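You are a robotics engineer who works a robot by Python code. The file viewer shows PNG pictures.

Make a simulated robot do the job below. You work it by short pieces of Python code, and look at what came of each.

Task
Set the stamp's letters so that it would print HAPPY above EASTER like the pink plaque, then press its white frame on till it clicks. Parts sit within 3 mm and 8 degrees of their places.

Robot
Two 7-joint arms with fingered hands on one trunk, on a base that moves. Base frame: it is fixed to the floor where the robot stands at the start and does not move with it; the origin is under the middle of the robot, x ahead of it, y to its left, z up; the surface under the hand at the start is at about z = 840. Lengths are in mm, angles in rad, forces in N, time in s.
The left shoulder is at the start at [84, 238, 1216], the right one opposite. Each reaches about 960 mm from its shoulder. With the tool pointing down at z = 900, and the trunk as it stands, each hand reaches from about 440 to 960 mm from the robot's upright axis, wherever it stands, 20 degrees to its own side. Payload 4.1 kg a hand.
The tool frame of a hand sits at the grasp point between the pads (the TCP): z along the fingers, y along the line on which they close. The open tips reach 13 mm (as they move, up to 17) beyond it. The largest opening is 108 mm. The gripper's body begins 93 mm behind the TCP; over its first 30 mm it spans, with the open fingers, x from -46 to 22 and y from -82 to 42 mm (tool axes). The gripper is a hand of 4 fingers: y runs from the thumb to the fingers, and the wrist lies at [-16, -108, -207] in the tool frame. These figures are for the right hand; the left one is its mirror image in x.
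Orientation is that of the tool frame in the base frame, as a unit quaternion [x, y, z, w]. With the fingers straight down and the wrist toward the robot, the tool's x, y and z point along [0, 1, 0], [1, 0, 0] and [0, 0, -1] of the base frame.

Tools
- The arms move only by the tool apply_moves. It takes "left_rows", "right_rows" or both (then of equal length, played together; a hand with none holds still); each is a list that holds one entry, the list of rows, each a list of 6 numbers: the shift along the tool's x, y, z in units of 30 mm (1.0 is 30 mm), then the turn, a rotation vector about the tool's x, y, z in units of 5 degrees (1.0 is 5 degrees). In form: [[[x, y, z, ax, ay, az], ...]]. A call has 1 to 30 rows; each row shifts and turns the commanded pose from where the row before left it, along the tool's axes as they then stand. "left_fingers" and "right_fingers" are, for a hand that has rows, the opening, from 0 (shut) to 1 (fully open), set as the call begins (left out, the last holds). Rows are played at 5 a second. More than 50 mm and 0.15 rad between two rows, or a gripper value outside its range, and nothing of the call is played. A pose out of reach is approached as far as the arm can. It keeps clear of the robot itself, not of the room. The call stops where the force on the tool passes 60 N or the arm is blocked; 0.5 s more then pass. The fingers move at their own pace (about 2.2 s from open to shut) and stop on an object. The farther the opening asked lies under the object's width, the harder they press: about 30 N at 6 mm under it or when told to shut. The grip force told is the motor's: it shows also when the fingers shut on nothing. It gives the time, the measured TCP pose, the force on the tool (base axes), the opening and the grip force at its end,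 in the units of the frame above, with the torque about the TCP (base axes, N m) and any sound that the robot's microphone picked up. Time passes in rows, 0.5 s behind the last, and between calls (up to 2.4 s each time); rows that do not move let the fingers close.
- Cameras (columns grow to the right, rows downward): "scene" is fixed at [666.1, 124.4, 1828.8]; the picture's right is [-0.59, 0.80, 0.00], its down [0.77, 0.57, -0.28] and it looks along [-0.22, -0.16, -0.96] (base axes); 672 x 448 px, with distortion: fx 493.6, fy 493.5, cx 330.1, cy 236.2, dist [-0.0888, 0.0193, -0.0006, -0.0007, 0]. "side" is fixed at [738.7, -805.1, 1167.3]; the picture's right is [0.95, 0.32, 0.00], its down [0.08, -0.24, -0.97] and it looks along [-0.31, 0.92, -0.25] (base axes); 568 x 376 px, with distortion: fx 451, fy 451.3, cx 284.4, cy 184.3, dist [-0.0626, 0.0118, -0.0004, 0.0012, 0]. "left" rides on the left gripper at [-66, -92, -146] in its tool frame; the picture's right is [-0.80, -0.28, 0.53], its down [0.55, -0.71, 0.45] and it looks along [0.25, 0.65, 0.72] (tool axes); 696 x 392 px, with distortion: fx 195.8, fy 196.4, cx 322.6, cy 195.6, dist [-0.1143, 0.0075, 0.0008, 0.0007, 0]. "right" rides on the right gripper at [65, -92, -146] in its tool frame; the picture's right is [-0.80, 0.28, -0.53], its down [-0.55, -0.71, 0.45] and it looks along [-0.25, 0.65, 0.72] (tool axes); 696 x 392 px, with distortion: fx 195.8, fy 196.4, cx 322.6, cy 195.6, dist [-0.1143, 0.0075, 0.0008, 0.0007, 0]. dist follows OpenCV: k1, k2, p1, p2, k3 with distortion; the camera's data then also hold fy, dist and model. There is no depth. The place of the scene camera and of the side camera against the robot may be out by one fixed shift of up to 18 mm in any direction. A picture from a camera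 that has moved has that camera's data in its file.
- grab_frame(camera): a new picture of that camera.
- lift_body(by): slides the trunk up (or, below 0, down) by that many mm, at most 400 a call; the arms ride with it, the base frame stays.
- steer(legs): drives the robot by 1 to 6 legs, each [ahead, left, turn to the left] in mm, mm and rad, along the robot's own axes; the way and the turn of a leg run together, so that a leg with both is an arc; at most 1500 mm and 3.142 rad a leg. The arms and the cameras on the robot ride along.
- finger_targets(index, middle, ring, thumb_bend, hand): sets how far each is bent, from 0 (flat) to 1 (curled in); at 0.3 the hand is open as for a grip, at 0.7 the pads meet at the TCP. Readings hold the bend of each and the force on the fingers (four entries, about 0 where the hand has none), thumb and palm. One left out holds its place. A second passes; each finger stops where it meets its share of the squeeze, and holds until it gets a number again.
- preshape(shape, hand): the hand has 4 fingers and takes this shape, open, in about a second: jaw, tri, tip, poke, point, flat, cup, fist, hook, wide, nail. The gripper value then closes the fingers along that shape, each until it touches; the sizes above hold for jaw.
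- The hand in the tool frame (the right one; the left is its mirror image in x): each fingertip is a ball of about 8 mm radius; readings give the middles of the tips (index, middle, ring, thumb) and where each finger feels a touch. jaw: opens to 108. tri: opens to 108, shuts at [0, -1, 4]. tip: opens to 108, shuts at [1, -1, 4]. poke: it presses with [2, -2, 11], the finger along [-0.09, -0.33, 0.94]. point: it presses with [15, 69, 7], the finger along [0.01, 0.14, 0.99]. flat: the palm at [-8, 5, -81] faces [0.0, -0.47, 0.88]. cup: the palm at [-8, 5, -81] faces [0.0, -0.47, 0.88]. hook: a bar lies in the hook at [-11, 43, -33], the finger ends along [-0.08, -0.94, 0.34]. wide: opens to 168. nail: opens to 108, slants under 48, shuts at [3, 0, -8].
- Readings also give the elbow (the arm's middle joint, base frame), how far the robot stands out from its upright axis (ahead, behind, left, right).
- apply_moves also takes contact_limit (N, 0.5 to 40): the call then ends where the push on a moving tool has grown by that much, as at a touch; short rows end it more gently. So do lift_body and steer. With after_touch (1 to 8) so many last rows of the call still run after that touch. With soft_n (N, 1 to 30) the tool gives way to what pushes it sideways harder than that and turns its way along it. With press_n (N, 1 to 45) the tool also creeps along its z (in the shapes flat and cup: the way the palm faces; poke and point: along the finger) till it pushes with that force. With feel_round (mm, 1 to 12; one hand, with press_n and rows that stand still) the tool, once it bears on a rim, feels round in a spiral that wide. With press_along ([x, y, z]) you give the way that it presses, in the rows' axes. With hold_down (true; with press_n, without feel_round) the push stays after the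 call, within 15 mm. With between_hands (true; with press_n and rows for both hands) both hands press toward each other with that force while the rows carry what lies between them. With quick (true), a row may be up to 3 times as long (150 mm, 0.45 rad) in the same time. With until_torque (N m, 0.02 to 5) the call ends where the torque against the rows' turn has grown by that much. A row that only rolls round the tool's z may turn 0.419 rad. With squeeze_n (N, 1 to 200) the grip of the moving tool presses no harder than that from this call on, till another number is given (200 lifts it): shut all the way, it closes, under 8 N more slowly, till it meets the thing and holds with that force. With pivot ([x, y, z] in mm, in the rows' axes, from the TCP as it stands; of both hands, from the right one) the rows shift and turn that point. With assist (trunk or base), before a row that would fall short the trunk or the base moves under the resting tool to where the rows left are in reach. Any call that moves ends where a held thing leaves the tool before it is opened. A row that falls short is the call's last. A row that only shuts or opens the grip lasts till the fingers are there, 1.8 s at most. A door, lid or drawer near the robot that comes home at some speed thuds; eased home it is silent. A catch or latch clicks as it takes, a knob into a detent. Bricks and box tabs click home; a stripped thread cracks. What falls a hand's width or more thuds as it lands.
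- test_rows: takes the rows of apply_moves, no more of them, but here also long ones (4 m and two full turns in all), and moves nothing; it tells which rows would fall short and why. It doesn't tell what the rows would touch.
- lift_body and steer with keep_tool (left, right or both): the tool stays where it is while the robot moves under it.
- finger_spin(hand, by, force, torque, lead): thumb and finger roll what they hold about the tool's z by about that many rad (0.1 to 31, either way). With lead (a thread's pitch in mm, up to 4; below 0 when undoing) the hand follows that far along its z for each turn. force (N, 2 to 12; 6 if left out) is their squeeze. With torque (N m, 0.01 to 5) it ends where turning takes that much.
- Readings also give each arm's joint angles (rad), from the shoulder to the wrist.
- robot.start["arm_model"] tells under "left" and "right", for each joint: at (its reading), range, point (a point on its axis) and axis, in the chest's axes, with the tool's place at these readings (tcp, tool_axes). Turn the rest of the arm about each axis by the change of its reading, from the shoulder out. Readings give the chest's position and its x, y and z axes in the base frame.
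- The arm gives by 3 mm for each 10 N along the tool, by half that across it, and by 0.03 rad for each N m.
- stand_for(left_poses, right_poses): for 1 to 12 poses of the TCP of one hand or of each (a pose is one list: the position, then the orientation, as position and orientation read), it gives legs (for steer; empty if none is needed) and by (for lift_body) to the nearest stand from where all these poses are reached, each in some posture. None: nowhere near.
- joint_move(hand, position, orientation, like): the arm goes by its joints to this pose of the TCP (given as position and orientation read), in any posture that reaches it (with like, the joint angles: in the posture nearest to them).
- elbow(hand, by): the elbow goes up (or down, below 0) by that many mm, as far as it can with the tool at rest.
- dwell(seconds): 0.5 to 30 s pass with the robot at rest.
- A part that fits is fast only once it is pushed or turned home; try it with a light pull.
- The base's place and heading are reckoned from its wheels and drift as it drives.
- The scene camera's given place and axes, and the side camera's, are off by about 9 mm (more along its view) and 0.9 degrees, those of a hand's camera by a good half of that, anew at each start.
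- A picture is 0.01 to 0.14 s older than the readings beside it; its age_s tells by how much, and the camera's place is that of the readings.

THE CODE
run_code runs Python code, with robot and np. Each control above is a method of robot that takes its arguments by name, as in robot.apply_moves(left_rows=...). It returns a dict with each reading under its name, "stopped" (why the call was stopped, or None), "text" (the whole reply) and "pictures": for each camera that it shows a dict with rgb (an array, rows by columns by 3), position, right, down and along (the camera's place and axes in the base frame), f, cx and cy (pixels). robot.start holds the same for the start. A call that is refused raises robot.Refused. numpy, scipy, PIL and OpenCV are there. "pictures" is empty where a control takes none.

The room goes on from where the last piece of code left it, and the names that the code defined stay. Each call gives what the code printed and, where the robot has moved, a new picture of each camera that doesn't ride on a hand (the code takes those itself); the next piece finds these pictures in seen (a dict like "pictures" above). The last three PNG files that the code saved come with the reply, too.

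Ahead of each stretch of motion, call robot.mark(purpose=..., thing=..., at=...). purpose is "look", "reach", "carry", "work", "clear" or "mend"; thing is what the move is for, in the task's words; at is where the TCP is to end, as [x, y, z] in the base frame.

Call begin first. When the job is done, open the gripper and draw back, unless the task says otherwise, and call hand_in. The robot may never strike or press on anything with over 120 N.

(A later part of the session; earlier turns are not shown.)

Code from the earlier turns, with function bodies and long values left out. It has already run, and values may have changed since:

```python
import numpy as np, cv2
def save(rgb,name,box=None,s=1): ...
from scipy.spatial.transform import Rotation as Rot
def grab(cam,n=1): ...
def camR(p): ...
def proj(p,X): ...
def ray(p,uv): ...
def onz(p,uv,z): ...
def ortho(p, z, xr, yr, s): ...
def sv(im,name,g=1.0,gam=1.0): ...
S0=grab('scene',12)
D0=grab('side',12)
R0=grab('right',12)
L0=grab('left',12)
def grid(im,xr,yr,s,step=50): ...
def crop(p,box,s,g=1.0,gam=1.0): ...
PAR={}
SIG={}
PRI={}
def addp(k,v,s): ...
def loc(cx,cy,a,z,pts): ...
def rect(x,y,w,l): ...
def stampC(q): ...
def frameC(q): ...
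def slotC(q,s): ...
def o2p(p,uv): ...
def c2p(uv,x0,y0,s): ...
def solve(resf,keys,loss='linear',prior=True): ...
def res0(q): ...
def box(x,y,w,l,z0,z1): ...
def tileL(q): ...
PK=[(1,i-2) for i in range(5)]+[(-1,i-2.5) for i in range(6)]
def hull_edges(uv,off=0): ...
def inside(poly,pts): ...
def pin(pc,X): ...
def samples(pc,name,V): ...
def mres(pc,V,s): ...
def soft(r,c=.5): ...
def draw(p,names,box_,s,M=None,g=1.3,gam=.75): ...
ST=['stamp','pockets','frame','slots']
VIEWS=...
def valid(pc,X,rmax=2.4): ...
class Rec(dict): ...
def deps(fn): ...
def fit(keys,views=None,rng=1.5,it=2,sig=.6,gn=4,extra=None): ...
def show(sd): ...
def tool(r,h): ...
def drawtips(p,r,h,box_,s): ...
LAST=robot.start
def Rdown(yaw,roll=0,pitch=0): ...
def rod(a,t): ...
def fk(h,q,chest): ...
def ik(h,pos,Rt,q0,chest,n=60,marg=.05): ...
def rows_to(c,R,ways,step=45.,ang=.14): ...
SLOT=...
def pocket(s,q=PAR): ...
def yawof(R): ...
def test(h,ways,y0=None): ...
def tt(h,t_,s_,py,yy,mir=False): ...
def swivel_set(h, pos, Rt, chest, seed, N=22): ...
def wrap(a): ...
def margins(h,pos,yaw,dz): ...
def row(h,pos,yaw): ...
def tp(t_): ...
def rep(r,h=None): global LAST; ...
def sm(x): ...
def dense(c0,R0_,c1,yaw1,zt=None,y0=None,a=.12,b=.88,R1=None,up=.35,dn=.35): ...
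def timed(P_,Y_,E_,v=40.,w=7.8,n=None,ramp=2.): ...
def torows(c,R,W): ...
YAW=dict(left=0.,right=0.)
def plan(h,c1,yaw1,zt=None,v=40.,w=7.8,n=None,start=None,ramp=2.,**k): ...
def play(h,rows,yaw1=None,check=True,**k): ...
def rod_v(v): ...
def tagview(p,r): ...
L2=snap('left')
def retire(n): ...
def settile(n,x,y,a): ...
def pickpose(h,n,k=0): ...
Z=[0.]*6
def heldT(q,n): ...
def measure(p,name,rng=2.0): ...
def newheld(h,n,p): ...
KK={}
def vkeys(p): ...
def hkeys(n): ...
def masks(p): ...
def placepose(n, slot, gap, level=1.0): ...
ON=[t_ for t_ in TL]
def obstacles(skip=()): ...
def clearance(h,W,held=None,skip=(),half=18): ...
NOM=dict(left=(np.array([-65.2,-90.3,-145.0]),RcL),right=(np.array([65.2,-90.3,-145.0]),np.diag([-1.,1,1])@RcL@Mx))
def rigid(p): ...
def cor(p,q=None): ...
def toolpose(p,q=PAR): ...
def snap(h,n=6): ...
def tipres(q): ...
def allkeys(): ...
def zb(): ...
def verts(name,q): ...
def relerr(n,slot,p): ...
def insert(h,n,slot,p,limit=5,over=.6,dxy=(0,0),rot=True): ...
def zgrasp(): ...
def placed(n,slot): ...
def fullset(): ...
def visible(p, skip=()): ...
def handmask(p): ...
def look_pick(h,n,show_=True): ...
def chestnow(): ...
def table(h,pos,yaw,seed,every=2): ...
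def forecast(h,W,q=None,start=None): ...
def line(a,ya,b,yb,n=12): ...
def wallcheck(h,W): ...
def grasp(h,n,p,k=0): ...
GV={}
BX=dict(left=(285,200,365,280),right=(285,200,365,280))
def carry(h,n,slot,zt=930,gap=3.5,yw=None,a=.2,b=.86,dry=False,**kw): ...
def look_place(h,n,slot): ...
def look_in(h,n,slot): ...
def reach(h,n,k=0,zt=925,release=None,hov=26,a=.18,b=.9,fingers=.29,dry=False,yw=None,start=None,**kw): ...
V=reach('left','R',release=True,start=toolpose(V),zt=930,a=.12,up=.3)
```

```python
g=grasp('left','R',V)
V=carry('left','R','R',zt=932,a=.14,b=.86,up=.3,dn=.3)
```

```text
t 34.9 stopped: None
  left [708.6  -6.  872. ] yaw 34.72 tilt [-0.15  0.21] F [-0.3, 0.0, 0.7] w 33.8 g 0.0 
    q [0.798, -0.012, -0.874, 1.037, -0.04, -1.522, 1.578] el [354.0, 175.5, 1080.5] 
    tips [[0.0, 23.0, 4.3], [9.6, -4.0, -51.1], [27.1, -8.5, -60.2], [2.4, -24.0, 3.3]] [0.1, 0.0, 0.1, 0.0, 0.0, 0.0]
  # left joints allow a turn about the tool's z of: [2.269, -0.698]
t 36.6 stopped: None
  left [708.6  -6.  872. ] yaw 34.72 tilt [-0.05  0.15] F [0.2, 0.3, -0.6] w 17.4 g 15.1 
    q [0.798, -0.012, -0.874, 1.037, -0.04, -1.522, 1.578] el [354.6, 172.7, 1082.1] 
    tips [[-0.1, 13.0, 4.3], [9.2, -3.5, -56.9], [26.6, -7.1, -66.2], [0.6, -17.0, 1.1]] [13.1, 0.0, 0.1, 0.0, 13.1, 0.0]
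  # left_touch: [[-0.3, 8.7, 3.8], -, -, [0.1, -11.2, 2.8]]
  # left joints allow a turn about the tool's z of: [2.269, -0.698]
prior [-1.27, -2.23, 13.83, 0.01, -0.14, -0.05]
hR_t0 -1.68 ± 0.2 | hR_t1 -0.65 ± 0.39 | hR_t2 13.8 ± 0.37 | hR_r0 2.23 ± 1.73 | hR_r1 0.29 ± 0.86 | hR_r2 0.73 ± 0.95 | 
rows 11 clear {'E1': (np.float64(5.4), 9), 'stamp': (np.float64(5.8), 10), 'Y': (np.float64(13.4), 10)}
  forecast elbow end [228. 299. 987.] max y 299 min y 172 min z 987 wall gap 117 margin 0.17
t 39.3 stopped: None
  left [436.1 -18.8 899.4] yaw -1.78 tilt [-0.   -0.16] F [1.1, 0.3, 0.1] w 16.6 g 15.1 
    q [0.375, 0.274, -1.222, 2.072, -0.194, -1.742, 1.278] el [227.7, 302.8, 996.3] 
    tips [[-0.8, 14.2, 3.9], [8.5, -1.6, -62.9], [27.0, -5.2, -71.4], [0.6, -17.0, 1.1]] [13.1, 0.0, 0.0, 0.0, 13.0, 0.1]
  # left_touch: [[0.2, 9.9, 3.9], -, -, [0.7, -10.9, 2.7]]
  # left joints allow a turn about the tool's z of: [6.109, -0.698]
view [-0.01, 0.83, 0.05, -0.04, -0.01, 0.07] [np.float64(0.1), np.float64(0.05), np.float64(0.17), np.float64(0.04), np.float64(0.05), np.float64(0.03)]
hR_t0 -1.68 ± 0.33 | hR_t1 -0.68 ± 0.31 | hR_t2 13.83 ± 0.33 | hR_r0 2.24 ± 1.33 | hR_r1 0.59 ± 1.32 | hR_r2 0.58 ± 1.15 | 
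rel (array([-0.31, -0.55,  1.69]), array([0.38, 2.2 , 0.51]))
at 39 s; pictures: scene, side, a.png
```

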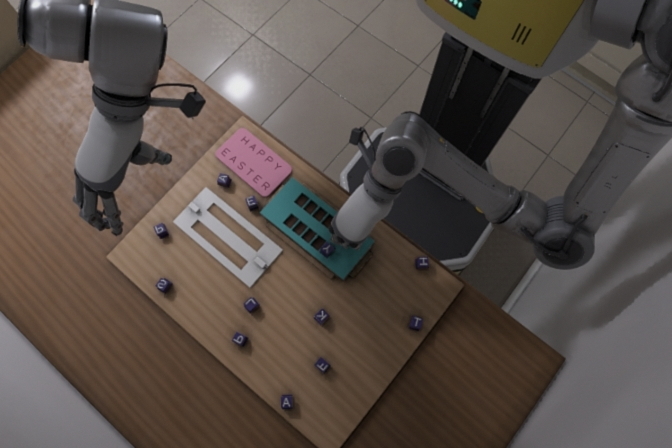

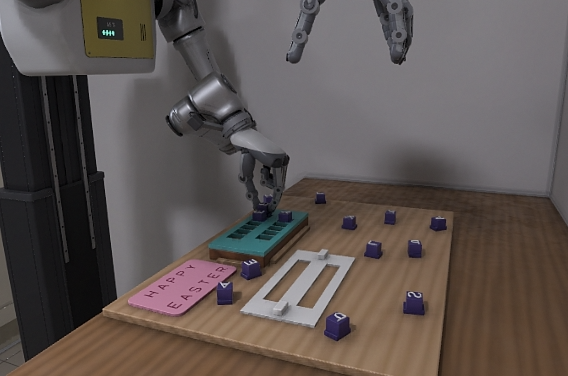

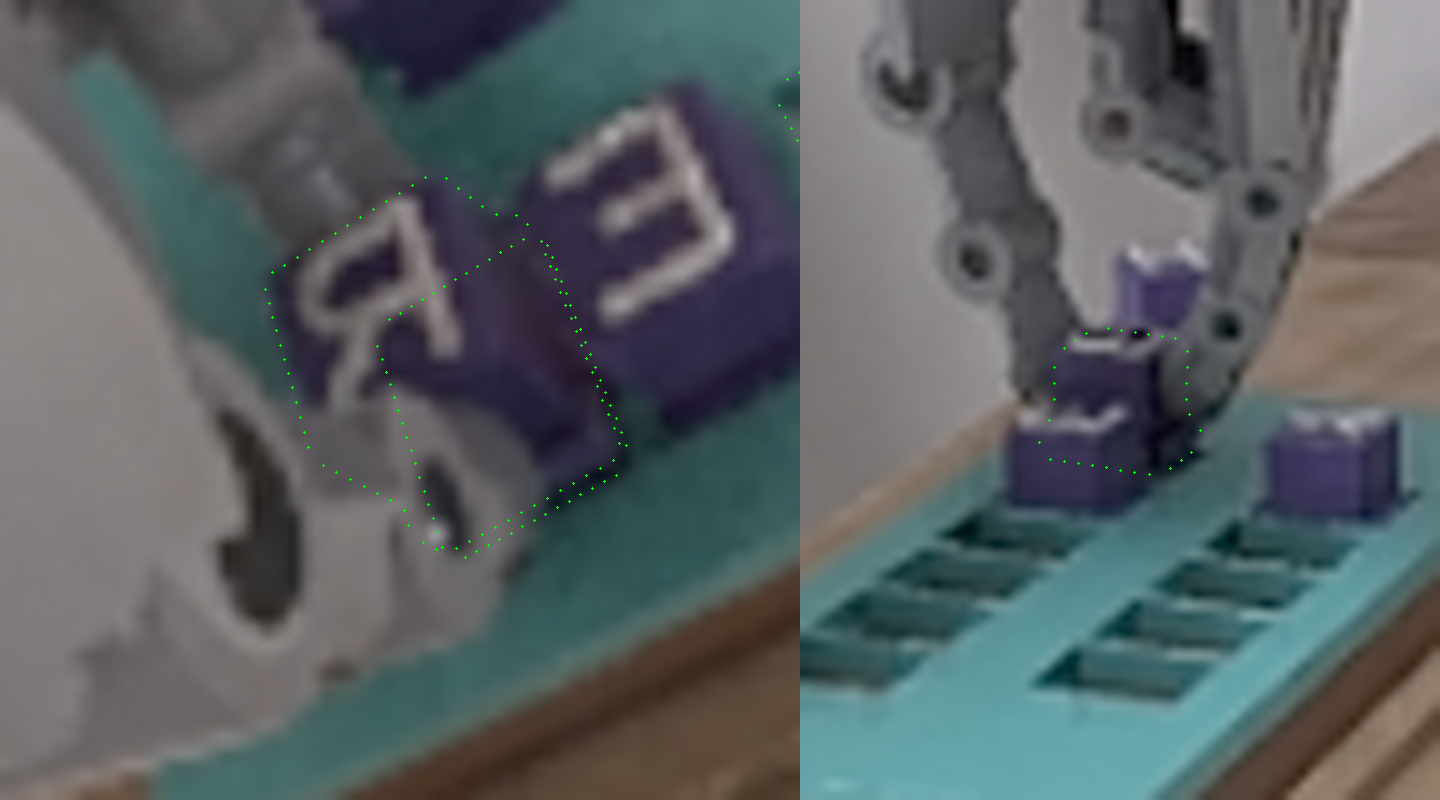

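```python
r=insert('left','R','R',V,over=1.0); V=look_in('left','R','R')
```

```text
t 41.2 stopped: None
  left [436.5 -18.3 892.6] yaw -2.43 tilt [-2.11  0.04] F [0.4, 0.6, -1.2] w 16.6 g 14.9 
    q [0.365, 0.288, -1.248, 2.056, -0.241, -1.698, 1.288] el [225.0, 310.9, 993.2] 
    tips [[-0.8, 14.2, 3.9], [8.5, -1.6, -62.9], [27.0, -5.2, -71.4], [0.6, -17.0, 1.1]] [12.9, 0.0, 0.0, 0.0, 13.4, 0.1]
  # left_touch: [[-0.8, 9.2, 4.4], -, -, [0.3, -10.8, 3.3]]
  # left joints allow a turn about the tool's z of: [6.109, -0.698]
rel (array([ 0.47,  0.22, -5.86]), array([ 0.65,  0.13, -0.23]))
at 41 s; pictures: scene, side, a.png
```

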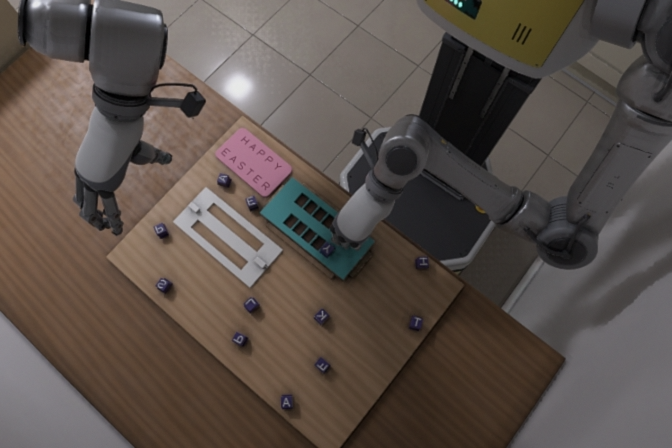

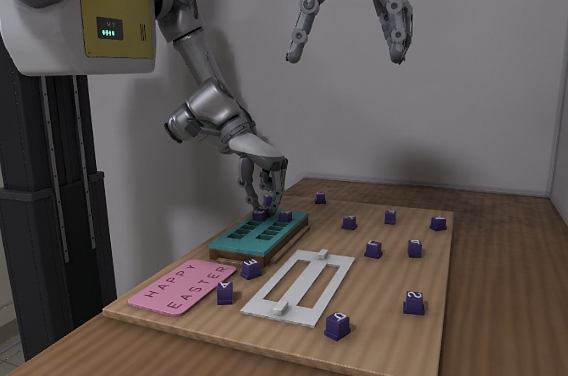

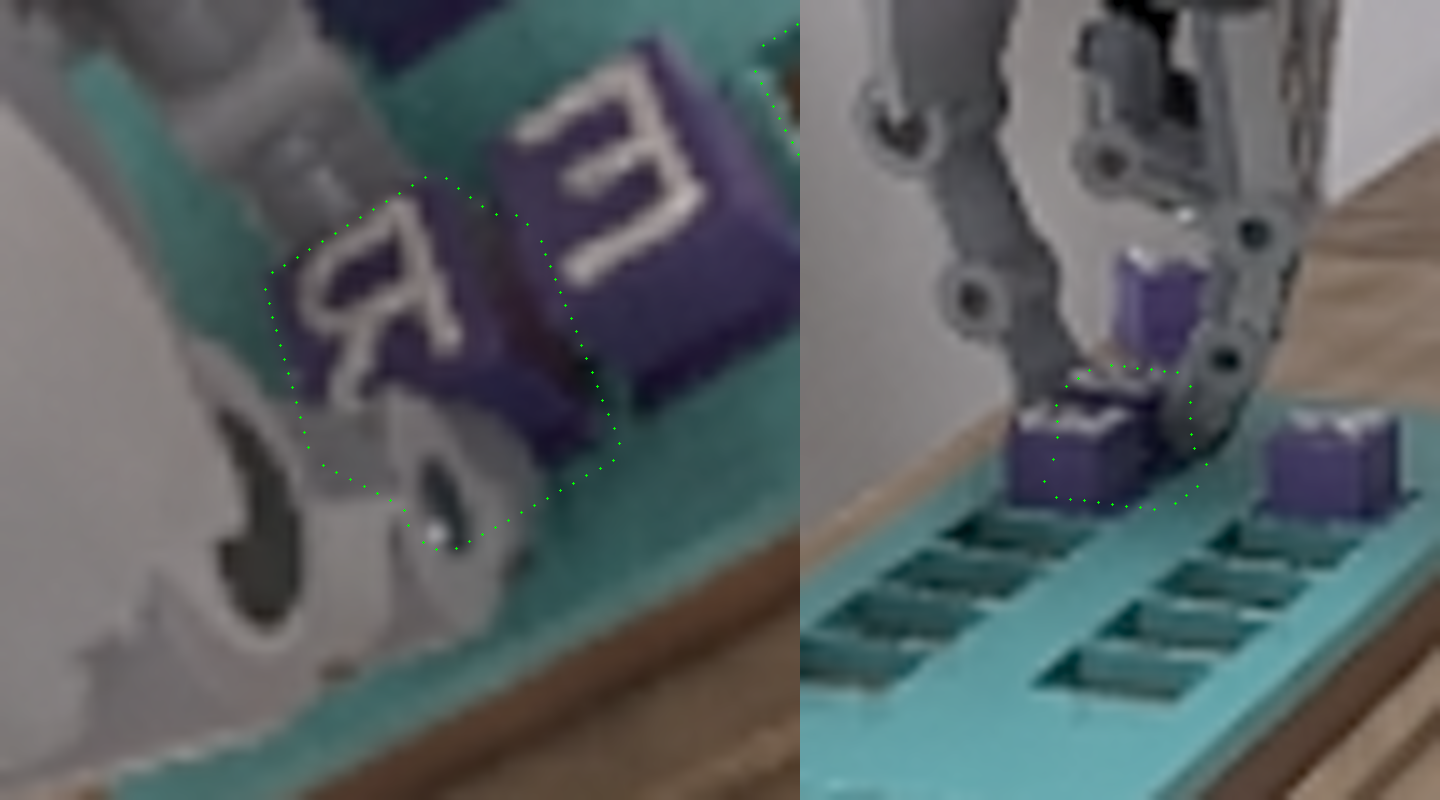

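```python
for c1,yw in[((600,300,1040),0),((600,300,1040),20),((620,290,1020),20),((640,300,1020),30),((620,310,1000),15),((650,280,1020),10)]:
    rows,W=plan('left',c1,yw,zt=c1[2],a=.1,b=1,up=1.); print(c1,yw,len(rows),clearance('left',W,half=17)); wallcheck('left',W)
```

```text
(600, 300, 1040) 0 12 {'stamp': (np.float64(1.9), 0), 'E1': (np.float64(12.7), 0), 'Y': (np.float64(6.1), 0)}
  forecast elbow end [ 244.  519. 1130.] max y 519 min y 308 min z 989 wall gap -104 margin 0.21
(600, 300, 1040) 20 12 {'stamp': (np.float64(1.9), 0), 'E1': (np.float64(12.7), 0), 'Y': (np.float64(6.1), 0)}
  forecast elbow end [ 262.  471. 1088.] max y 471 min y 308 min z 989 wall gap -56 margin 0.19
(620, 290, 1020) 20 12 {'stamp': (np.float64(1.9), 0), 'E1': (np.float64(12.7), 0), 'Y': (np.float64(6.0), 0)}
  forecast elbow end [ 271.  462. 1087.] max y 462 min y 309 min z 989 wall gap -47 margin 0.23
(640, 300, 1020) 30 13 {'stamp': (np.float64(1.9), 0), 'E1': (np.float64(12.7), 0), 'Y': (np.float64(5.9), 0)}
  forecast elbow end [ 289.  438. 1081.] max y 438 min y 308 min z 989 wall gap -24 margin 0.19
(620, 310, 1000) 15 12 {'stamp': (np.float64(1.9), 0), 'E1': (np.float64(12.7), 0), 'Y': (np.float64(6.1), 0)}
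  forecast elbow end [ 252.  490. 1100.] max y 490 min y 310 min z 989 wall gap -74 margin 0.27
(650, 280, 1020) 10 12 {'stamp': (np.float64(1.9), 0), 'E1': (np.float64(12.7), 0), 'Y': (np.float64(5.7), 0)}
  forecast elbow end [ 287.  470. 1107.] max y 470 min y 309 min z 989 wall gap -56 margin 0.26
at 41 s; pictures: none, as the robot has not moved
```

```python
print('far wall/table',onz(cor(S0),[(0,313),(70,378),(138,447)],848).round(0),onz(cor(D0),[(553,196),(305,177)],848).round(0))
print('right side',onz(cor(R0),[(436,278),(434,380),(140,52)],848).round(0),onz(cor(S0),[(0,70),(30,47)],848).round(0))
def jpath(h,q0,q1,n=10):
    ch=chestnow()
    for k in range(n+1):
        q=np.array(q0)+(np.array(q1)-np.array(q0))*k/n; c,R,pts,_=fk(h,q,ch)
        print('  tcp',c.round(0),'z_tool',R[:,2].round(2),'wrist',pts[5].round(0),'elbow',pts[3].round(0),'cam',(c+R@NOM[h][0]).round(0))
print('park'); table('left',[520,335,1020],0,LAST['left_joint angles'],2)
print('right S'); table('right',[731,-251,960],5,[.6,.5,-.5,1.4,.2,-1.3,.5],2)
print('right A2'); table('right',[489,-300,960],-67,[.1,.2,-.5,2.1,-.5,-1.8,1.5],2)
```

```text
far wall/table [[ 983. -495.  848.]
 [ 983. -287.  848.]
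 [ 994.  -95.  848.]] [[1038.  441.  848.]
 [ 380.  459.  848.]]
right side [[ 934. -965.  848.]
 [ 557. -966.  848.]
 [1015.  420.  848.]] [[ 588. -939.  848.]
 [ 499. -926.  848.]]
park
  el [167. 396. 996.] q [ 0.15  0.43 -0.04  2.33  0.34 -1.77  0.36] marg 0.18
  el [ 157.  453. 1026.] q [ 0.13  0.61 -0.14  2.34  0.42 -1.68  0.54] marg 0.17
  el [ 152.  504. 1068.] q [ 0.13  0.79 -0.24  2.35  0.49 -1.57  0.71] marg 0.16
  el [ 154.  546. 1118.] q [ 0.15  0.97 -0.37  2.36  0.52 -1.45  0.87] marg 0.15
  el [ 162.  576. 1172.] q [ 0.21  1.14 -0.51  2.37  0.54 -1.33  1.02] marg 0.15
  el [ 167.  587. 1198.] q [ 0.25  1.21 -0.59  2.37  0.54 -1.27  1.09] marg 0.14
  el [ 179.  599. 1246.] q [ 0.36  1.34 -0.77  2.37  0.52 -1.16  1.23] marg 0.14
  el [ 207.  602. 1332.] q [ 0.74  1.5  -1.29  2.37  0.43 -0.98  1.49] marg 0.14
  el [ 191.  604. 1286.] q [ 0.5   1.42 -0.97  2.37  0.49 -1.08  1.34] marg 0.14
right S
  el [ 356. -483. 1212.] q [ 0.89  0.91 -1.16  1.66  0.65 -0.97  1.05] marg 0.85
  el [ 344. -470. 1171.] q [ 0.78  0.83 -0.95  1.65  0.61 -1.07  0.92] marg 0.87
  el [ 332. -449. 1131.] q [ 0.69  0.73 -0.76  1.63  0.56 -1.16  0.77] marg 0.84
  el [ 323. -417. 1094.] q [ 0.62  0.6  -0.58  1.61  0.48 -1.25  0.63] marg 0.76
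  el [ 316. -377. 1064.] q [ 0.57  0.47 -0.41  1.59  0.39 -1.33  0.47] marg 0.68
  el [ 314. -355. 1052.] q [ 0.56  0.39 -0.32  1.58  0.34 -1.36  0.39] marg 0.65
  el [ 313. -307. 1036.] q [ 0.55  0.25 -0.16  1.56  0.22 -1.41  0.23] marg 0.60
  el [ 315. -258. 1031.] q [ 0.57  0.11  0.01  1.53  0.1  -1.44  0.07] marg 0.51
  el [ 321. -211. 1035.] q [ 0.61 -0.02  0.18  1.51 -0.02 -1.44 -0.09] marg 0.38
right A2
  el [ 235. -464. 1065.] q [ 0.38  0.72 -0.8   2.24  0.22 -2.23  2.05] marg -0.22
  el [ 218. -432. 1033.] q [ 0.31  0.6  -0.69  2.2   0.05 -2.24  1.87] marg -0.24
  el [ 203. -396. 1007.] q [ 0.26  0.48 -0.59  2.16 -0.11 -2.23  1.69] marg -0.23
  el [ 190. -355.  986.] q [ 0.22  0.36 -0.49  2.13 -0.28 -2.2   1.51] marg -0.19
  el [ 180. -311.  972.] q [ 0.19  0.23 -0.39  2.09 -0.44 -2.14  1.33] marg -0.13
  el [ 176. -286.  967.] q [ 0.18  0.16 -0.33  2.08 -0.51 -2.1   1.25] marg -0.10
  el [ 169. -235.  962.] q [ 0.17  0.01 -0.22  2.05 -0.66 -2.01  1.09] marg -0.00
  el [ 167. -181.  966.] q [ 0.17 -0.14 -0.1   2.03 -0.79 -1.89  0.94] marg 0.11
  el [ 169. -127.  979.] q [ 0.18 -0.29  0.04  2.01 -0.91 -1.76  0.82] marg 0.11
at 41 s; pictures: none, as the robot has not moved
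```

```python
def pickq(h,pos,yaw,seed,key):
    L_=swivel_set(h,np.array(pos,float),Rdown(yaw),chestnow(),seed,N=16); return min(L_,key=key)
rowsL,WL=plan('left',[445,-10,950],-2.5,zt=950,a=.4,b=1,up=1.,start=toolpose(V)); e,qs=forecast('left',WL); print(len(rowsL),e[-1])
PARK=[520,320,1020]
qL,el=pickq('left',PARK,0,LAST['left_joint angles'],lambda a:abs(a[1][1]-315)+max(0,a[1][2]-1100)); print(qL.round(2),el)
jpath('left',qs[-1],qL)
c1,yw=pickpose('right','A2',180); print(c1,yw)
table('right',c1+[0,0,100],yw,[.5,.7,-.5,1.9,-.6,-1.2,-.9],2)
```

```text
4 [253.8013119  295.88846668 997.23810975]
[ 0.2   0.22  0.04  2.32  0.19 -1.86  0.17] [185.40833444 319.41965763 974.97888014]
  tcp [445. -10. 950.] z_tool [ 0. -0. -1.] wrist [ 337.   11. 1157.] elbow [254. 296. 997.] cam [ 352.  -71. 1095.]
  tcp [465.  11. 963.] z_tool [-0.02 -0.01 -1.  ] wrist [ 361.   32. 1171.] elbow [249. 297. 995.] cam [ 374.  -50. 1110.]
  tcp [483.  35. 975.] z_tool [-0.03 -0.01 -1.  ] wrist [ 381.   57. 1184.] elbow [243. 298. 992.] cam [ 395.  -25. 1123.]
  tcp [499.  63. 985.] z_tool [-0.04 -0.02 -1.  ] wrist [ 399.   86. 1195.] elbow [237. 300. 990.] cam [ 412.    3. 1134.]
  tcp [513.  93. 994.] z_tool [-0.04 -0.02 -1.  ] wrist [ 413.  118. 1204.] elbow [231. 302. 988.] cam [ 426.   34. 1144.]
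  tcp [ 523.  127. 1001.] z_tool [-0.04 -0.03 -1.  ] wrist [ 424.  152. 1212.] elbow [225. 305. 986.] cam [ 437.   68. 1152.]
  tcp [ 530.  163. 1007.] z_tool [-0.04 -0.03 -1.  ] wrist [ 430.  187. 1218.] elbow [218. 307. 983.] cam [ 444.  104. 1158.]
  tcp [ 533.  200. 1012.] z_tool [-0.03 -0.03 -1.  ] wrist [ 432.  224. 1222.] elbow [210. 310. 981.] cam [ 447.  141. 1162.]
  tcp [ 533.  239. 1016.] z_tool [-0.02 -0.02 -1.  ] wrist [ 430.  262. 1225.] elbow [202. 313. 979.] cam [ 445.  179. 1164.]
  tcp [ 529.  279. 1018.] z_tool [-0.01 -0.01 -1.  ] wrist [ 423.  299. 1226.] elbow [194. 316. 977.] cam [ 440.  217. 1165.]
  tcp [ 520.  320. 1020.] z_tool [ 0.  0. -1.] wrist [ 412.  336. 1227.] elbow [185. 319. 975.] cam [ 430.  255. 1165.]
[ 487.90111474 -299.8348587   872.99726273] 111.96208572297166
  el [ 252. -568. 1232.] q [ 0.6   1.19 -0.73  1.96  1.88 -1.32 -1.25] marg 0.56
  el [ 240. -556. 1188.] q [ 0.49  1.08 -0.54  1.96  1.79 -1.46 -1.21] marg 0.54
  el [ 232. -535. 1142.] q [ 0.4   0.95 -0.36  1.95  1.71 -1.63 -1.19] marg 0.38
  el [ 228. -502. 1097.] q [ 0.35  0.81 -0.2   1.95  1.61 -1.8  -1.17] marg 0.20
  el [ 229. -460. 1058.] q [ 0.33  0.65 -0.06  1.95  1.51 -1.99 -1.17] marg 0.02
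  el [ 231. -436. 1042.] q [ 0.33  0.57  0.01  1.95  1.46 -2.08 -1.18] marg -0.07
  el [ 240. -385. 1018.] q [ 0.34  0.41  0.13  1.95  1.34 -2.25 -1.22] marg -0.25
  el [ 254. -333. 1006.] q [ 0.38  0.26  0.25  1.94  1.19 -2.41 -1.29] marg -0.41
  el [ 269. -286. 1004.] q [ 0.43  0.13  0.36  1.93  1.01 -2.54 -1.4 ] marg -0.53
at 41 s; pictures: none, as the robot has not moved
```

```python
def quat(R): return Rot.from_matrix(R).as_quat().tolist()
placed('R','R')
robot.mark(purpose='clear',thing='letter R',at=PARK)
r=play('left',[Z]+rowsL,-2.5,fingers=.29)
r=rep(robot.joint_move(hand='left',position=PARK,orientation=quat(Rdown(0)),like=qL.tolist()),'left'); YAW['left']=0; print(r['stands out'])
qA,el=pickq('right',c1+[0,0,100],yw,[.6,1.19,-.73,1.96,1.88,-1.32,-1.25],lambda a:abs(a[1][2]-1230)+max(0,a[1][1]+400))
print('A2'); jpath('right',LAST['right_joint angles'],qA)
qS,el=pickq('right',[731,-251,970],5,[.89,.91,-1.16,1.66,.65,-.97,1.05],lambda a:abs(a[1][2]-1170)+max(0,a[1][1]+400))
print('S'); jpath('right',LAST['right_joint angles'],qS)
S4=grab('scene',8); sv(crop(S4,(140,120,440,420),4,1.3,.75),'a.png')
```

```text
t 43.4 stopped: None
  left [443.7  -8.7 950.4] yaw -2.43 tilt [-0.01 -0.32] F [-0.3, -0.2, -1.7] w 33.2 g 0.0 
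    q [0.422, 0.269, -1.154, 2.18, -0.131, -1.855, 1.215] el [247.8, 300.5, 1003.0] 
    tips [[-0.5, 23.3, 3.4], [9.1, -4.2, -50.8], [27.0, -8.1, -59.2], [2.2, -23.8, 3.2]] [0.0, 0.0, 0.0, 0.1, 0.2, 0.0]
  # left joints allow a turn about the tool's z of: [6.109, -0.524]
t 45.4 stopped: stopped (left hand): the arm was blocked (forearm on something outside); the commanded pose is now the measured one
  left [ 522.1  274.  1006. ] yaw 0.13 tilt [ 1.87 -1.7 ] F [-1.5, 0.0, -0.5] w 33.4 g 0.2 
    q [0.176, 0.52, -0.271, 2.328, 0.323, -1.719, 0.606] el [170.5, 417.9, 1015.5] 
    tips [[-0.5, 23.3, 3.4], [9.1, -4.2, -50.8], [27.0, -8.1, -59.2], [2.2, -23.8, 3.2]] [0.0, 0.0, 0.1, 0.0, 0.0, 0.0]
  # the left forearm leant on something, up to 28 N
  # stops so far: 1
  # stopped (left hand): the arm was blocked (forearm on something outside); the commanded pose is now the measured one
[715.0, 289.0, 494.0, 614.0]
A2
  tcp [ 634. -249. 1169.] z_tool [ 0. -0. -1.] wrist [ 524. -266. 1375.] elbow [ 336. -532. 1311.] cam [ 543. -184. 1313.]
  tcp [ 582. -149. 1193.] z_tool [-0.17  0.46 -0.87] wrist [ 512. -271. 1381.] elbow [ 329. -536. 1302.] cam [ 516. -169. 1363.]
  tcp [ 548.  -84. 1270.] z_tool [-0.31  0.81 -0.49] wrist [ 509. -283. 1387.] elbow [ 322. -540. 1292.] cam [ 516. -184. 1419.]
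  tcp [ 556.  -71. 1366.] z_tool [-0.28  0.96  0.03] wrist [ 514. -300. 1390.] elbow [ 314. -544. 1284.] cam [ 546. -228. 1458.]
  tcp [ 611. -109. 1436.] z_tool [-0.03  0.87  0.49] wrist [ 526. -321. 1386.] elbow [ 306. -548. 1275.] cam [ 593. -289. 1459.]
  tcp [ 692. -179. 1443.] z_tool [0.38 0.6  0.7 ] wrist [ 541. -343. 1371.] elbow [ 298. -552. 1267.] cam [ 636. -350. 1415.]
  tcp [ 761. -255. 1375.] z_tool [0.78 0.27 0.56] wrist [ 556. -364. 1346.] elbow [ 289. -555. 1259.] cam [ 654. -398. 1336.]
  tcp [ 782. -311. 1251.] z_tool [0.99 0.01 0.12] wrist [ 566. -381. 1310.] elbow [ 281. -559. 1252.] cam [ 637. -422. 1246.]
  tcp [ 734. -332. 1113.] z_tool [ 0.9  -0.11 -0.42] wrist [ 569. -392. 1267.] elbow [ 271. -562. 1245.] cam [ 588. -426. 1171.]
  tcp [ 626. -323. 1010.] z_tool [ 0.53 -0.09 -0.85] wrist [ 561. -397. 1222.] elbow [ 262. -565. 1238.] cam [ 523. -417. 1128.]
  tcp [ 488. -300.  973.] z_tool [-0. -0. -1.] wrist [ 544. -394. 1180.] elbow [ 252. -568. 1232.] cam [ 461. -408. 1118.]
S
  tcp [ 634. -249. 1169.] z_tool [ 0. -0. -1.] wrist [ 524. -266. 1375.] elbow [ 336. -532. 1311.] cam [ 543. -184. 1313.]
  tcp [ 612. -150. 1182.] z_tool [-0.1   0.5  -0.86] wrist [ 524. -260. 1369.] elbow [ 340. -527. 1298.] cam [ 547. -160. 1353.]
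  tcp [ 599.  -77. 1232.] z_tool [-0.16  0.87 -0.46] wrist [ 528. -258. 1364.] elbow [ 343. -522. 1285.] cam [ 568. -166. 1389.]
  tcp [ 610.  -44. 1299.] z_tool [-0.05  1.    0.05] wrist [ 536. -258. 1357.] elbow [ 345. -516. 1271.] cam [ 604. -195. 1402.]
  tcp [ 651.  -51. 1354.] z_tool [0.23 0.86 0.46] wrist [ 547. -261. 1348.] elbow [ 347. -511. 1258.] cam [ 642. -232. 1380.]
  tcp [ 711.  -88. 1372.] z_tool [0.61 0.53 0.59] wrist [ 562. -265. 1334.] elbow [ 348. -505. 1244.] cam [ 666. -259. 1327.]
  tcp [ 772. -140. 1342.] z_tool [0.91 0.16 0.38] wrist [ 578. -269. 1314.] elbow [ 349. -499. 1230.] cam [ 668. -268. 1262.]
  tcp [ 813. -191. 1269.] z_tool [ 0.99 -0.12 -0.06] wrist [ 595. -274. 1288.] elbow [ 349. -493. 1217.] cam [ 654. -256. 1205.]
  tcp [ 820. -228. 1169.] z_tool [ 0.81 -0.23 -0.54] wrist [ 609. -277. 1256.] elbow [ 348. -486. 1203.] cam [ 638. -233. 1166.]
  tcp [ 791. -247. 1063.] z_tool [ 0.43 -0.17 -0.89] wrist [ 619. -278. 1219.] elbow [ 347. -479. 1190.] cam [ 630. -210. 1141.]
  tcp [ 731. -251.  970.] z_tool [ 0. -0. -1.] wrist [ 625. -277. 1177.] elbow [ 345. -473. 1176.] cam [ 635. -194. 1115.]
at 45 s; pictures: scene, side, a.png
```

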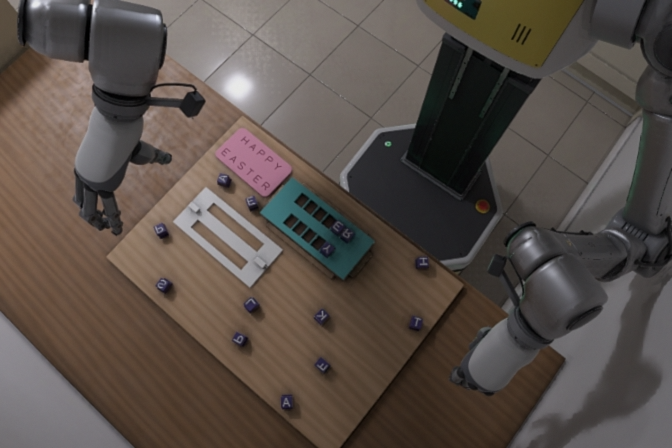

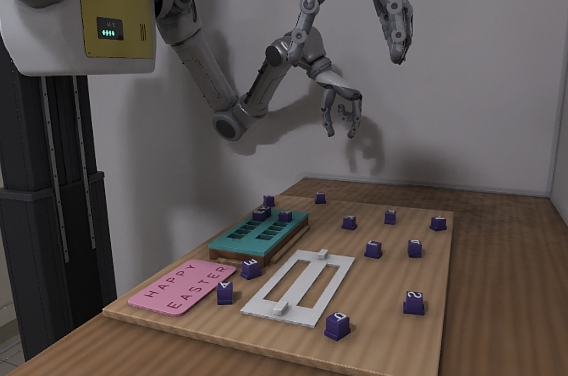

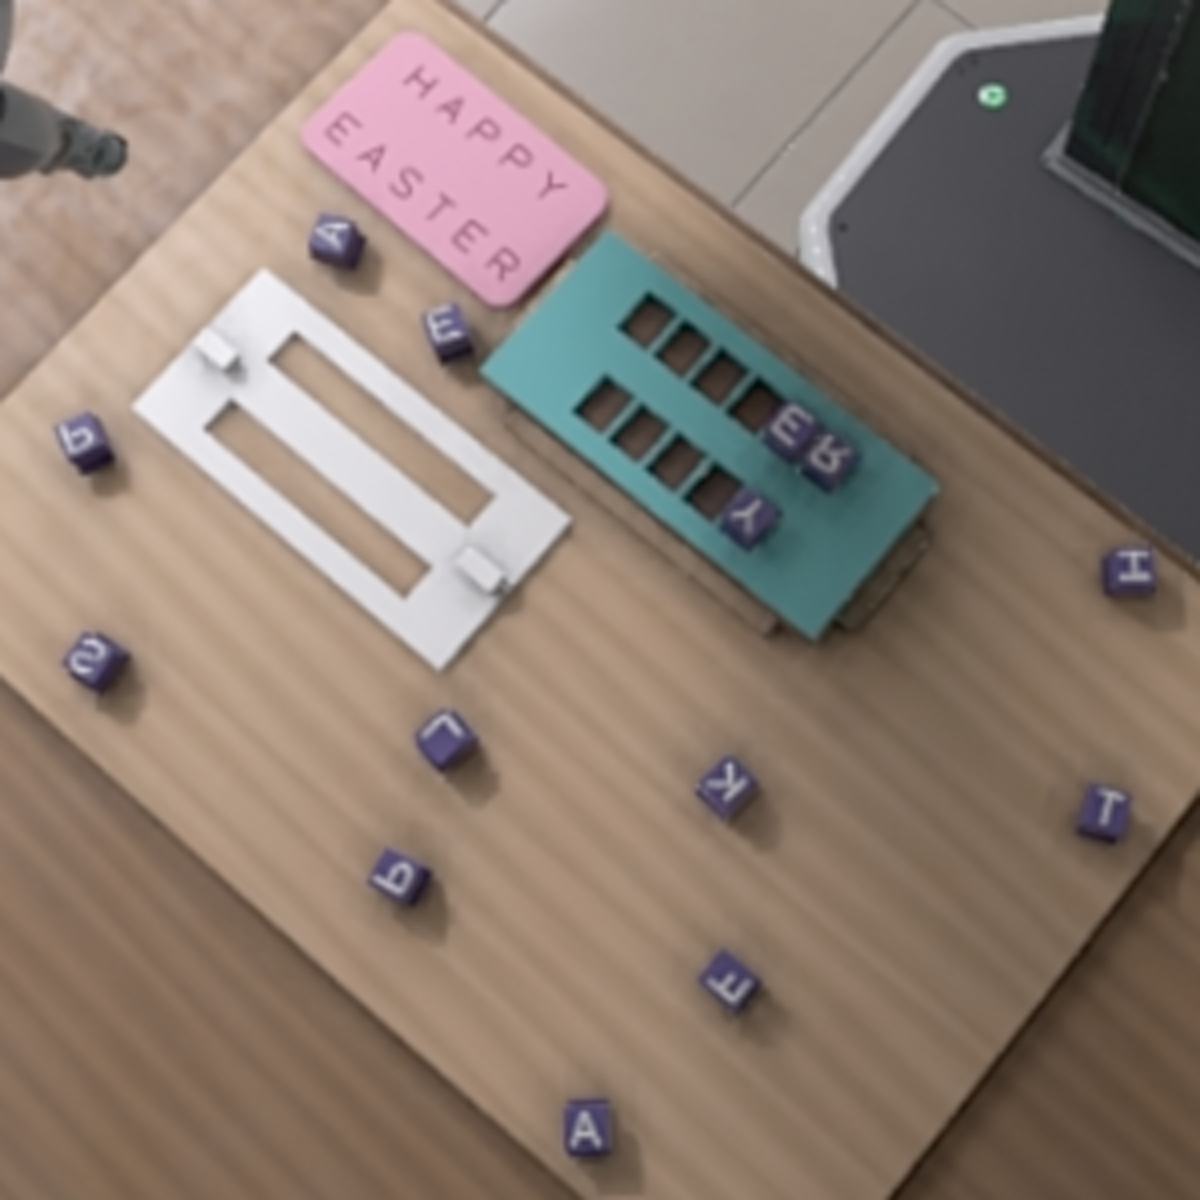

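```python
table('left',LAST['left_position'],0,LAST['left_joint angles'],1)
robot.mark(purpose='mend',thing='left elbow off the wall',at=LAST['left_position'])
r=rep(robot.elbow(hand='left',by=-40),'left'); print(r['stands out'],r['chest position'],r['robot x, y, heading'])
```

```text
el [202. 180. 976.] q [ 0.26 -0.15  0.14  2.27 -0.13 -1.85 -0.15] marg 0.15
  el [195. 208. 970.] q [ 0.24 -0.07  0.08  2.28 -0.07 -1.85 -0.06] marg 0.15
  el [189. 237. 967.] q [ 0.21  0.01  0.02  2.29 -0.02 -1.85  0.04] marg 0.16
  el [184. 267. 966.] q [ 0.2   0.09 -0.04  2.3   0.03 -1.84  0.13] marg 0.16
  el [179. 298. 969.] q [ 0.18  0.17 -0.09  2.31  0.09 -1.83  0.23] marg 0.18
  el [176. 329. 974.] q [ 0.17  0.26 -0.14  2.32  0.14 -1.81  0.32] marg 0.20
  el [174. 359. 983.] q [ 0.17  0.35 -0.2   2.33  0.19 -1.78  0.42] marg 0.19
  el [174. 389. 995.] q [ 0.17  0.43 -0.25  2.33  0.23 -1.75  0.51] marg 0.18
  el [ 174.  418. 1009.] q [ 0.18  0.52 -0.3   2.34  0.27 -1.72  0.61] marg 0.17
  el [ 174.  418. 1009.] q [ 0.18  0.52 -0.3   2.34  0.27 -1.72  0.61] marg 0.17
  el [ 176.  446. 1027.] q [ 0.19  0.61 -0.35  2.35  0.31 -1.68  0.7 ] marg 0.16
  el [ 179.  472. 1047.] q [ 0.2   0.7  -0.41  2.36  0.34 -1.64  0.79] marg 0.16
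  el [ 184.  495. 1069.] q [ 0.22  0.79 -0.47  2.36  0.37 -1.59  0.88] marg 0.15
  el [ 189.  516. 1093.] q [ 0.25  0.87 -0.54  2.37  0.39 -1.54  0.96] marg 0.14
  el [ 196.  533. 1118.] q [ 0.29  0.95 -0.61  2.37  0.41 -1.49  1.04] marg 0.14
  el [ 203.  548. 1143.] q [ 0.33  1.02 -0.69  2.38  0.42 -1.44  1.12] marg 0.13
  el [ 210.  559. 1168.] q [ 0.38  1.09 -0.77  2.38  0.43 -1.39  1.2 ] marg 0.13
  el [ 218.  568. 1193.] q [ 0.44  1.15 -0.86  2.39  0.43 -1.35  1.27] marg 0.13
t 46.4 stopped: None
  left [ 522.3  274.5 1005.5] yaw 0.13 tilt [ 1.95 -1.78] F [0.0, -0.2, -0.1] w 33.4 g 0.0 
    q [0.188, 0.202, -0.079, 2.293, 0.152, -1.833, 0.269] el [176.1, 308.5, 978.7] 
    tips [[-0.5, 23.3, 3.4], [9.1, -4.2, -50.8], [27.0, -8.1, -59.2], [2.2, -23.8, 3.2]] [0.1, 0.0, 0.1, 0.1, 0.0, 0.1]
  # the left forearm leant on something, up to 9 N
  # stops so far: 1
[715.0, 289.0, 371.0, 613.0] [3.4, -0.2, 1340.2] [-6.2, -2.4, -0.001]
at 46 s; pictures: scene, side
```

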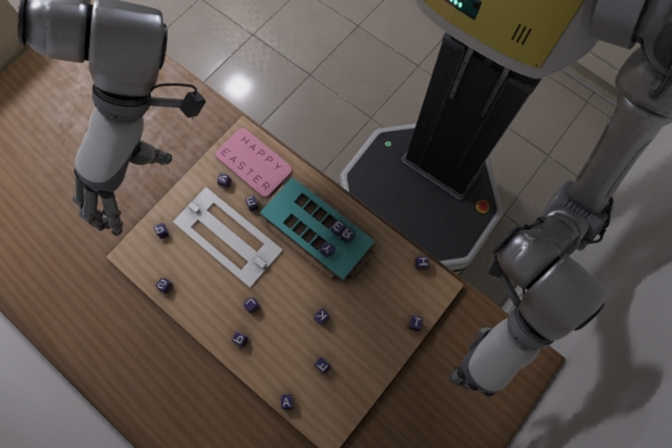

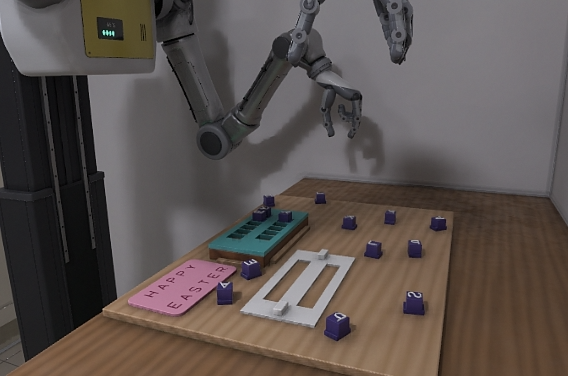

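```python
KK.update(A2=180,T=180,A1=180,H=180)
c1,yw=pickpose('right','A2',180)
robot.mark(purpose='reach',thing='letter A',at=c1.tolist())
r=rep(robot.preshape(shape='tip',hand='right'),'right')
qA,el=pickq('right',c1+[0,0,80],yw,[.6,1.19,-.73,1.96,1.88,-1.32,-1.25],lambda a:abs(a[1][2]-1220)+max(0,a[1][1]+400)); print(qA.round(2),el)
try:
    r=rep(robot.joint_move(hand='right',position=(c1+[0,0,80]).tolist(),orientation=quat(Rdown(yw)),like=qA.tolist()),'right'); YAW['right']=yw
except robot.Refused as e: print('refused',e)
```

```text
t 47.3 stopped: None
  right [ 631.6 -248.5 1171.2] yaw 0.08 tilt [0.08 0.08] F [0.1, 0.6, 0.3] w 99.8 g 0.1 
    q [1.025, 1.141, -0.695, 1.855, -2.091, 1.426, -2.304] el [332.0, -529.3, 1316.2] 
    tips [[-0.3, 61.1, 2.8], [-9.6, -3.7, -46.1], [-27.0, -8.4, -57.4], [-6.3, -61.0, 2.0]] [0.0, 0.0, 0.0, 0.1, 0.0, 0.0]
  # stops so far: 1
[ 0.58  1.16 -0.75  1.93  1.85 -1.3  -1.27] [ 251.39264553 -565.044931   1221.49772857]
t 52.9 stopped: None
  right [ 488.9 -299.6  952.3] yaw 111.79 tilt [-0.16  0.2 ] F [-0.4, 0.6, 0.0] w 99.9 g 0.1 
    q [0.579, 1.154, -0.74, 1.927, 1.838, -1.311, -1.271] el [249.3, -561.6, 1223.3] 
    tips [[-0.3, 61.1, 2.8], [-10.6, -4.0, -51.4], [-27.7, -7.3, -59.2], [-6.3, -61.0, 2.0]] [0.1, 0.1, 0.0, 0.0, 0.0, 0.1]
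  # stops so far: 1
at 53 s; pictures: scene, side
```

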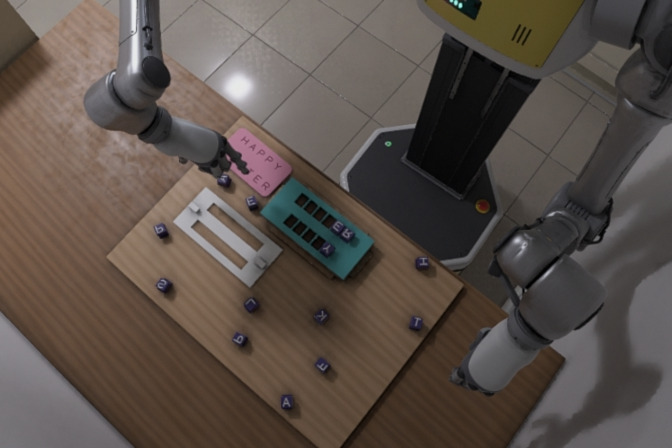

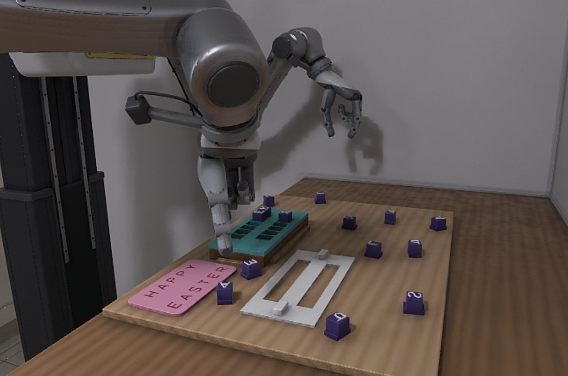

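```python
R1=snap('right',8); R1['full']=fullset()
names=ST+['A2','E2']
sv(draw(R1,names+['P2','S','L'],(0,0,480,392),3),'a.png')
```

```text
at 57 s; pictures: a.png
```

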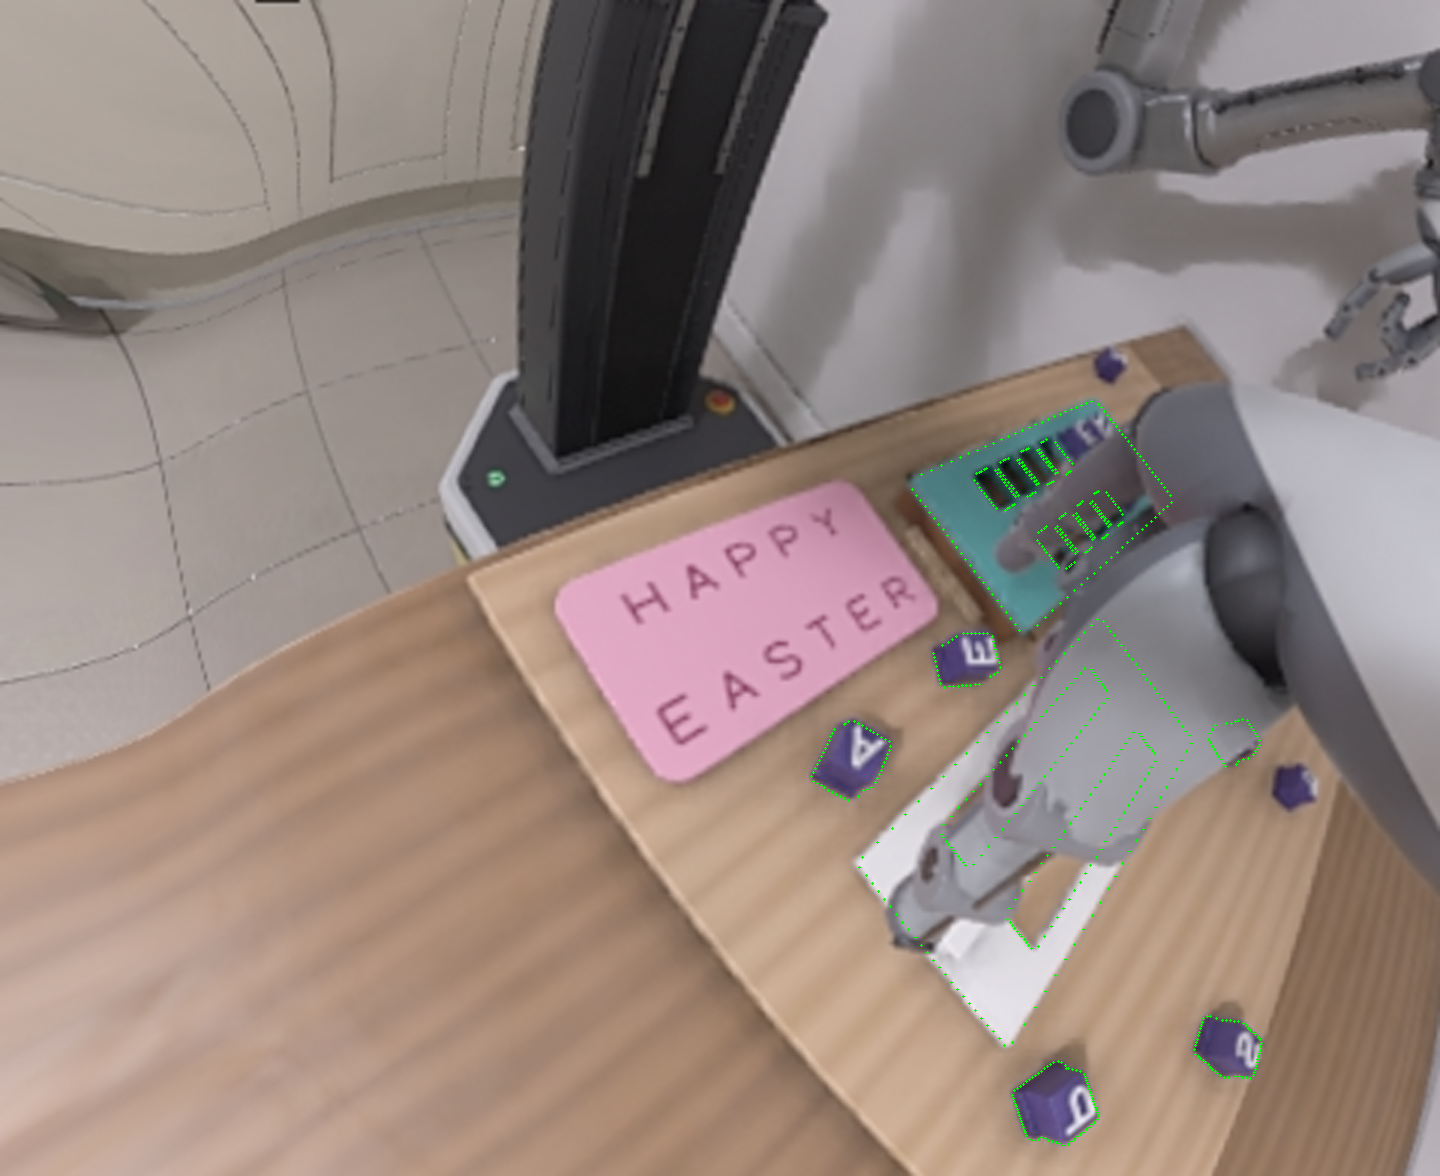

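```python
def setmask(p,poly):
    m=np.zeros(p['img'].shape[:2],np.uint8); cv2.fillPoly(m,[np.array(poly,np.int32)],1); p['mask']=m
setmask(R1,[(405,124),(380,130),(374,143),(345,163),(328,183),(335,195),(350,197),(352,203),(343,220),(340,238),(328,255),(325,270),(303,283),(293,305),(298,320),(315,318),(345,308),(345,293),(380,290),(430,240),(480,300),(696,392),(696,120)])
VIEWS.append((R1,ST+['A2','E2','P2','S']))
M,sd=fit(allkeys(),rng=2,it=2)
show({k:sd[k] for k in sd if k in('sx','sy','sz','sa','fx','fy','fa','fz','zb','tipd') or k[:4] in('left','righ') or k[:2] in('A2','E2','P2','S_')}); print([round(PAR[k],2) for k in vkeys(R1)])
def glyph(p,x,y,a,z,s=6,r=17):
    g=(np.arange(2*r*s)+.5)/s-r; U,Vv=np.meshgrid(-g,-g)
    uv=proj(cor(p),loc(x,y,a,z,np.stack([Vv,U],-1))).astype(np.float32)
    return cv2.remap(p['img'],uv[...,0],uv[...,1],cv2.INTER_CUBIC)
Lr=[v[0] for v in VIEWS if 'R' in v[1] and v[0]['name']=='left'][-1]
best=dict(A2=R1,E2=R1,P2=R1,S=R1,P1=Lr,A1=L0,T=L2,H=L2)
G=[np.hstack([glyph(p or best[n],PAR[n+'_x'],PAR[n+'_y'],PAR[n+'_a'],zb()+22.5) for n in best]) for p in(None,S4,R0)]
sv(np.vstack(G),'a.png',1.3,.8)
```

```text
left_t0 -3.05 ± 1.1 | left_r0 0.69 ± 0.05 | left_t1 -0.49 ± 0.96 | left_r1 -0.3 ± 0.05 | left_t2 1.63 ± 1.44 | left_r2 -0.04 ± 0.06 | right_t0 3.56 ± 1.17 | right_r0 0.81 ± 0.11 | right_t1 2.21 ± 1.05 | right_r1 0.32 ± 0.11 | right_t2 2.45 ± 1.5 | right_r2 0.24 ± 0.1 | sx 456.69 ± 0.37 | sy -80.66 ± 0.37 | sa -2.76 ± 0.06 | sz 884.59 ± 1.98 | fx 575.78 ± 0.4 | fy -220.8 ± 0.39 | fa -2.83 ± 0.06 | fz 861.98 ± 1.98 | S_x 730.92 ± 0.47 | S_y -253.21 ± 0.47 | S_a 5.29 ± 0.65 | P2_x 649.31 ± 0.48 | P2_y -334.01 ± 0.49 | P2_a 63.25 ± 0.79 | E2_x 491.99 ± 0.42 | E2_y -221.76 ± 0.43 | E2_a 57.71 ± 1.04 | A2_x 488.26 ± 0.46 | A2_y -301.36 ± 0.46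 | A2_a -68.5 ± 0.73 | tipd 5.13 ± 1.99 | zb 858.67 ± 1.98 | 
[0.32, -0.16, -0.17, -0.04, -0.05, -0.01]
at 57 s; pictures: a.png
```

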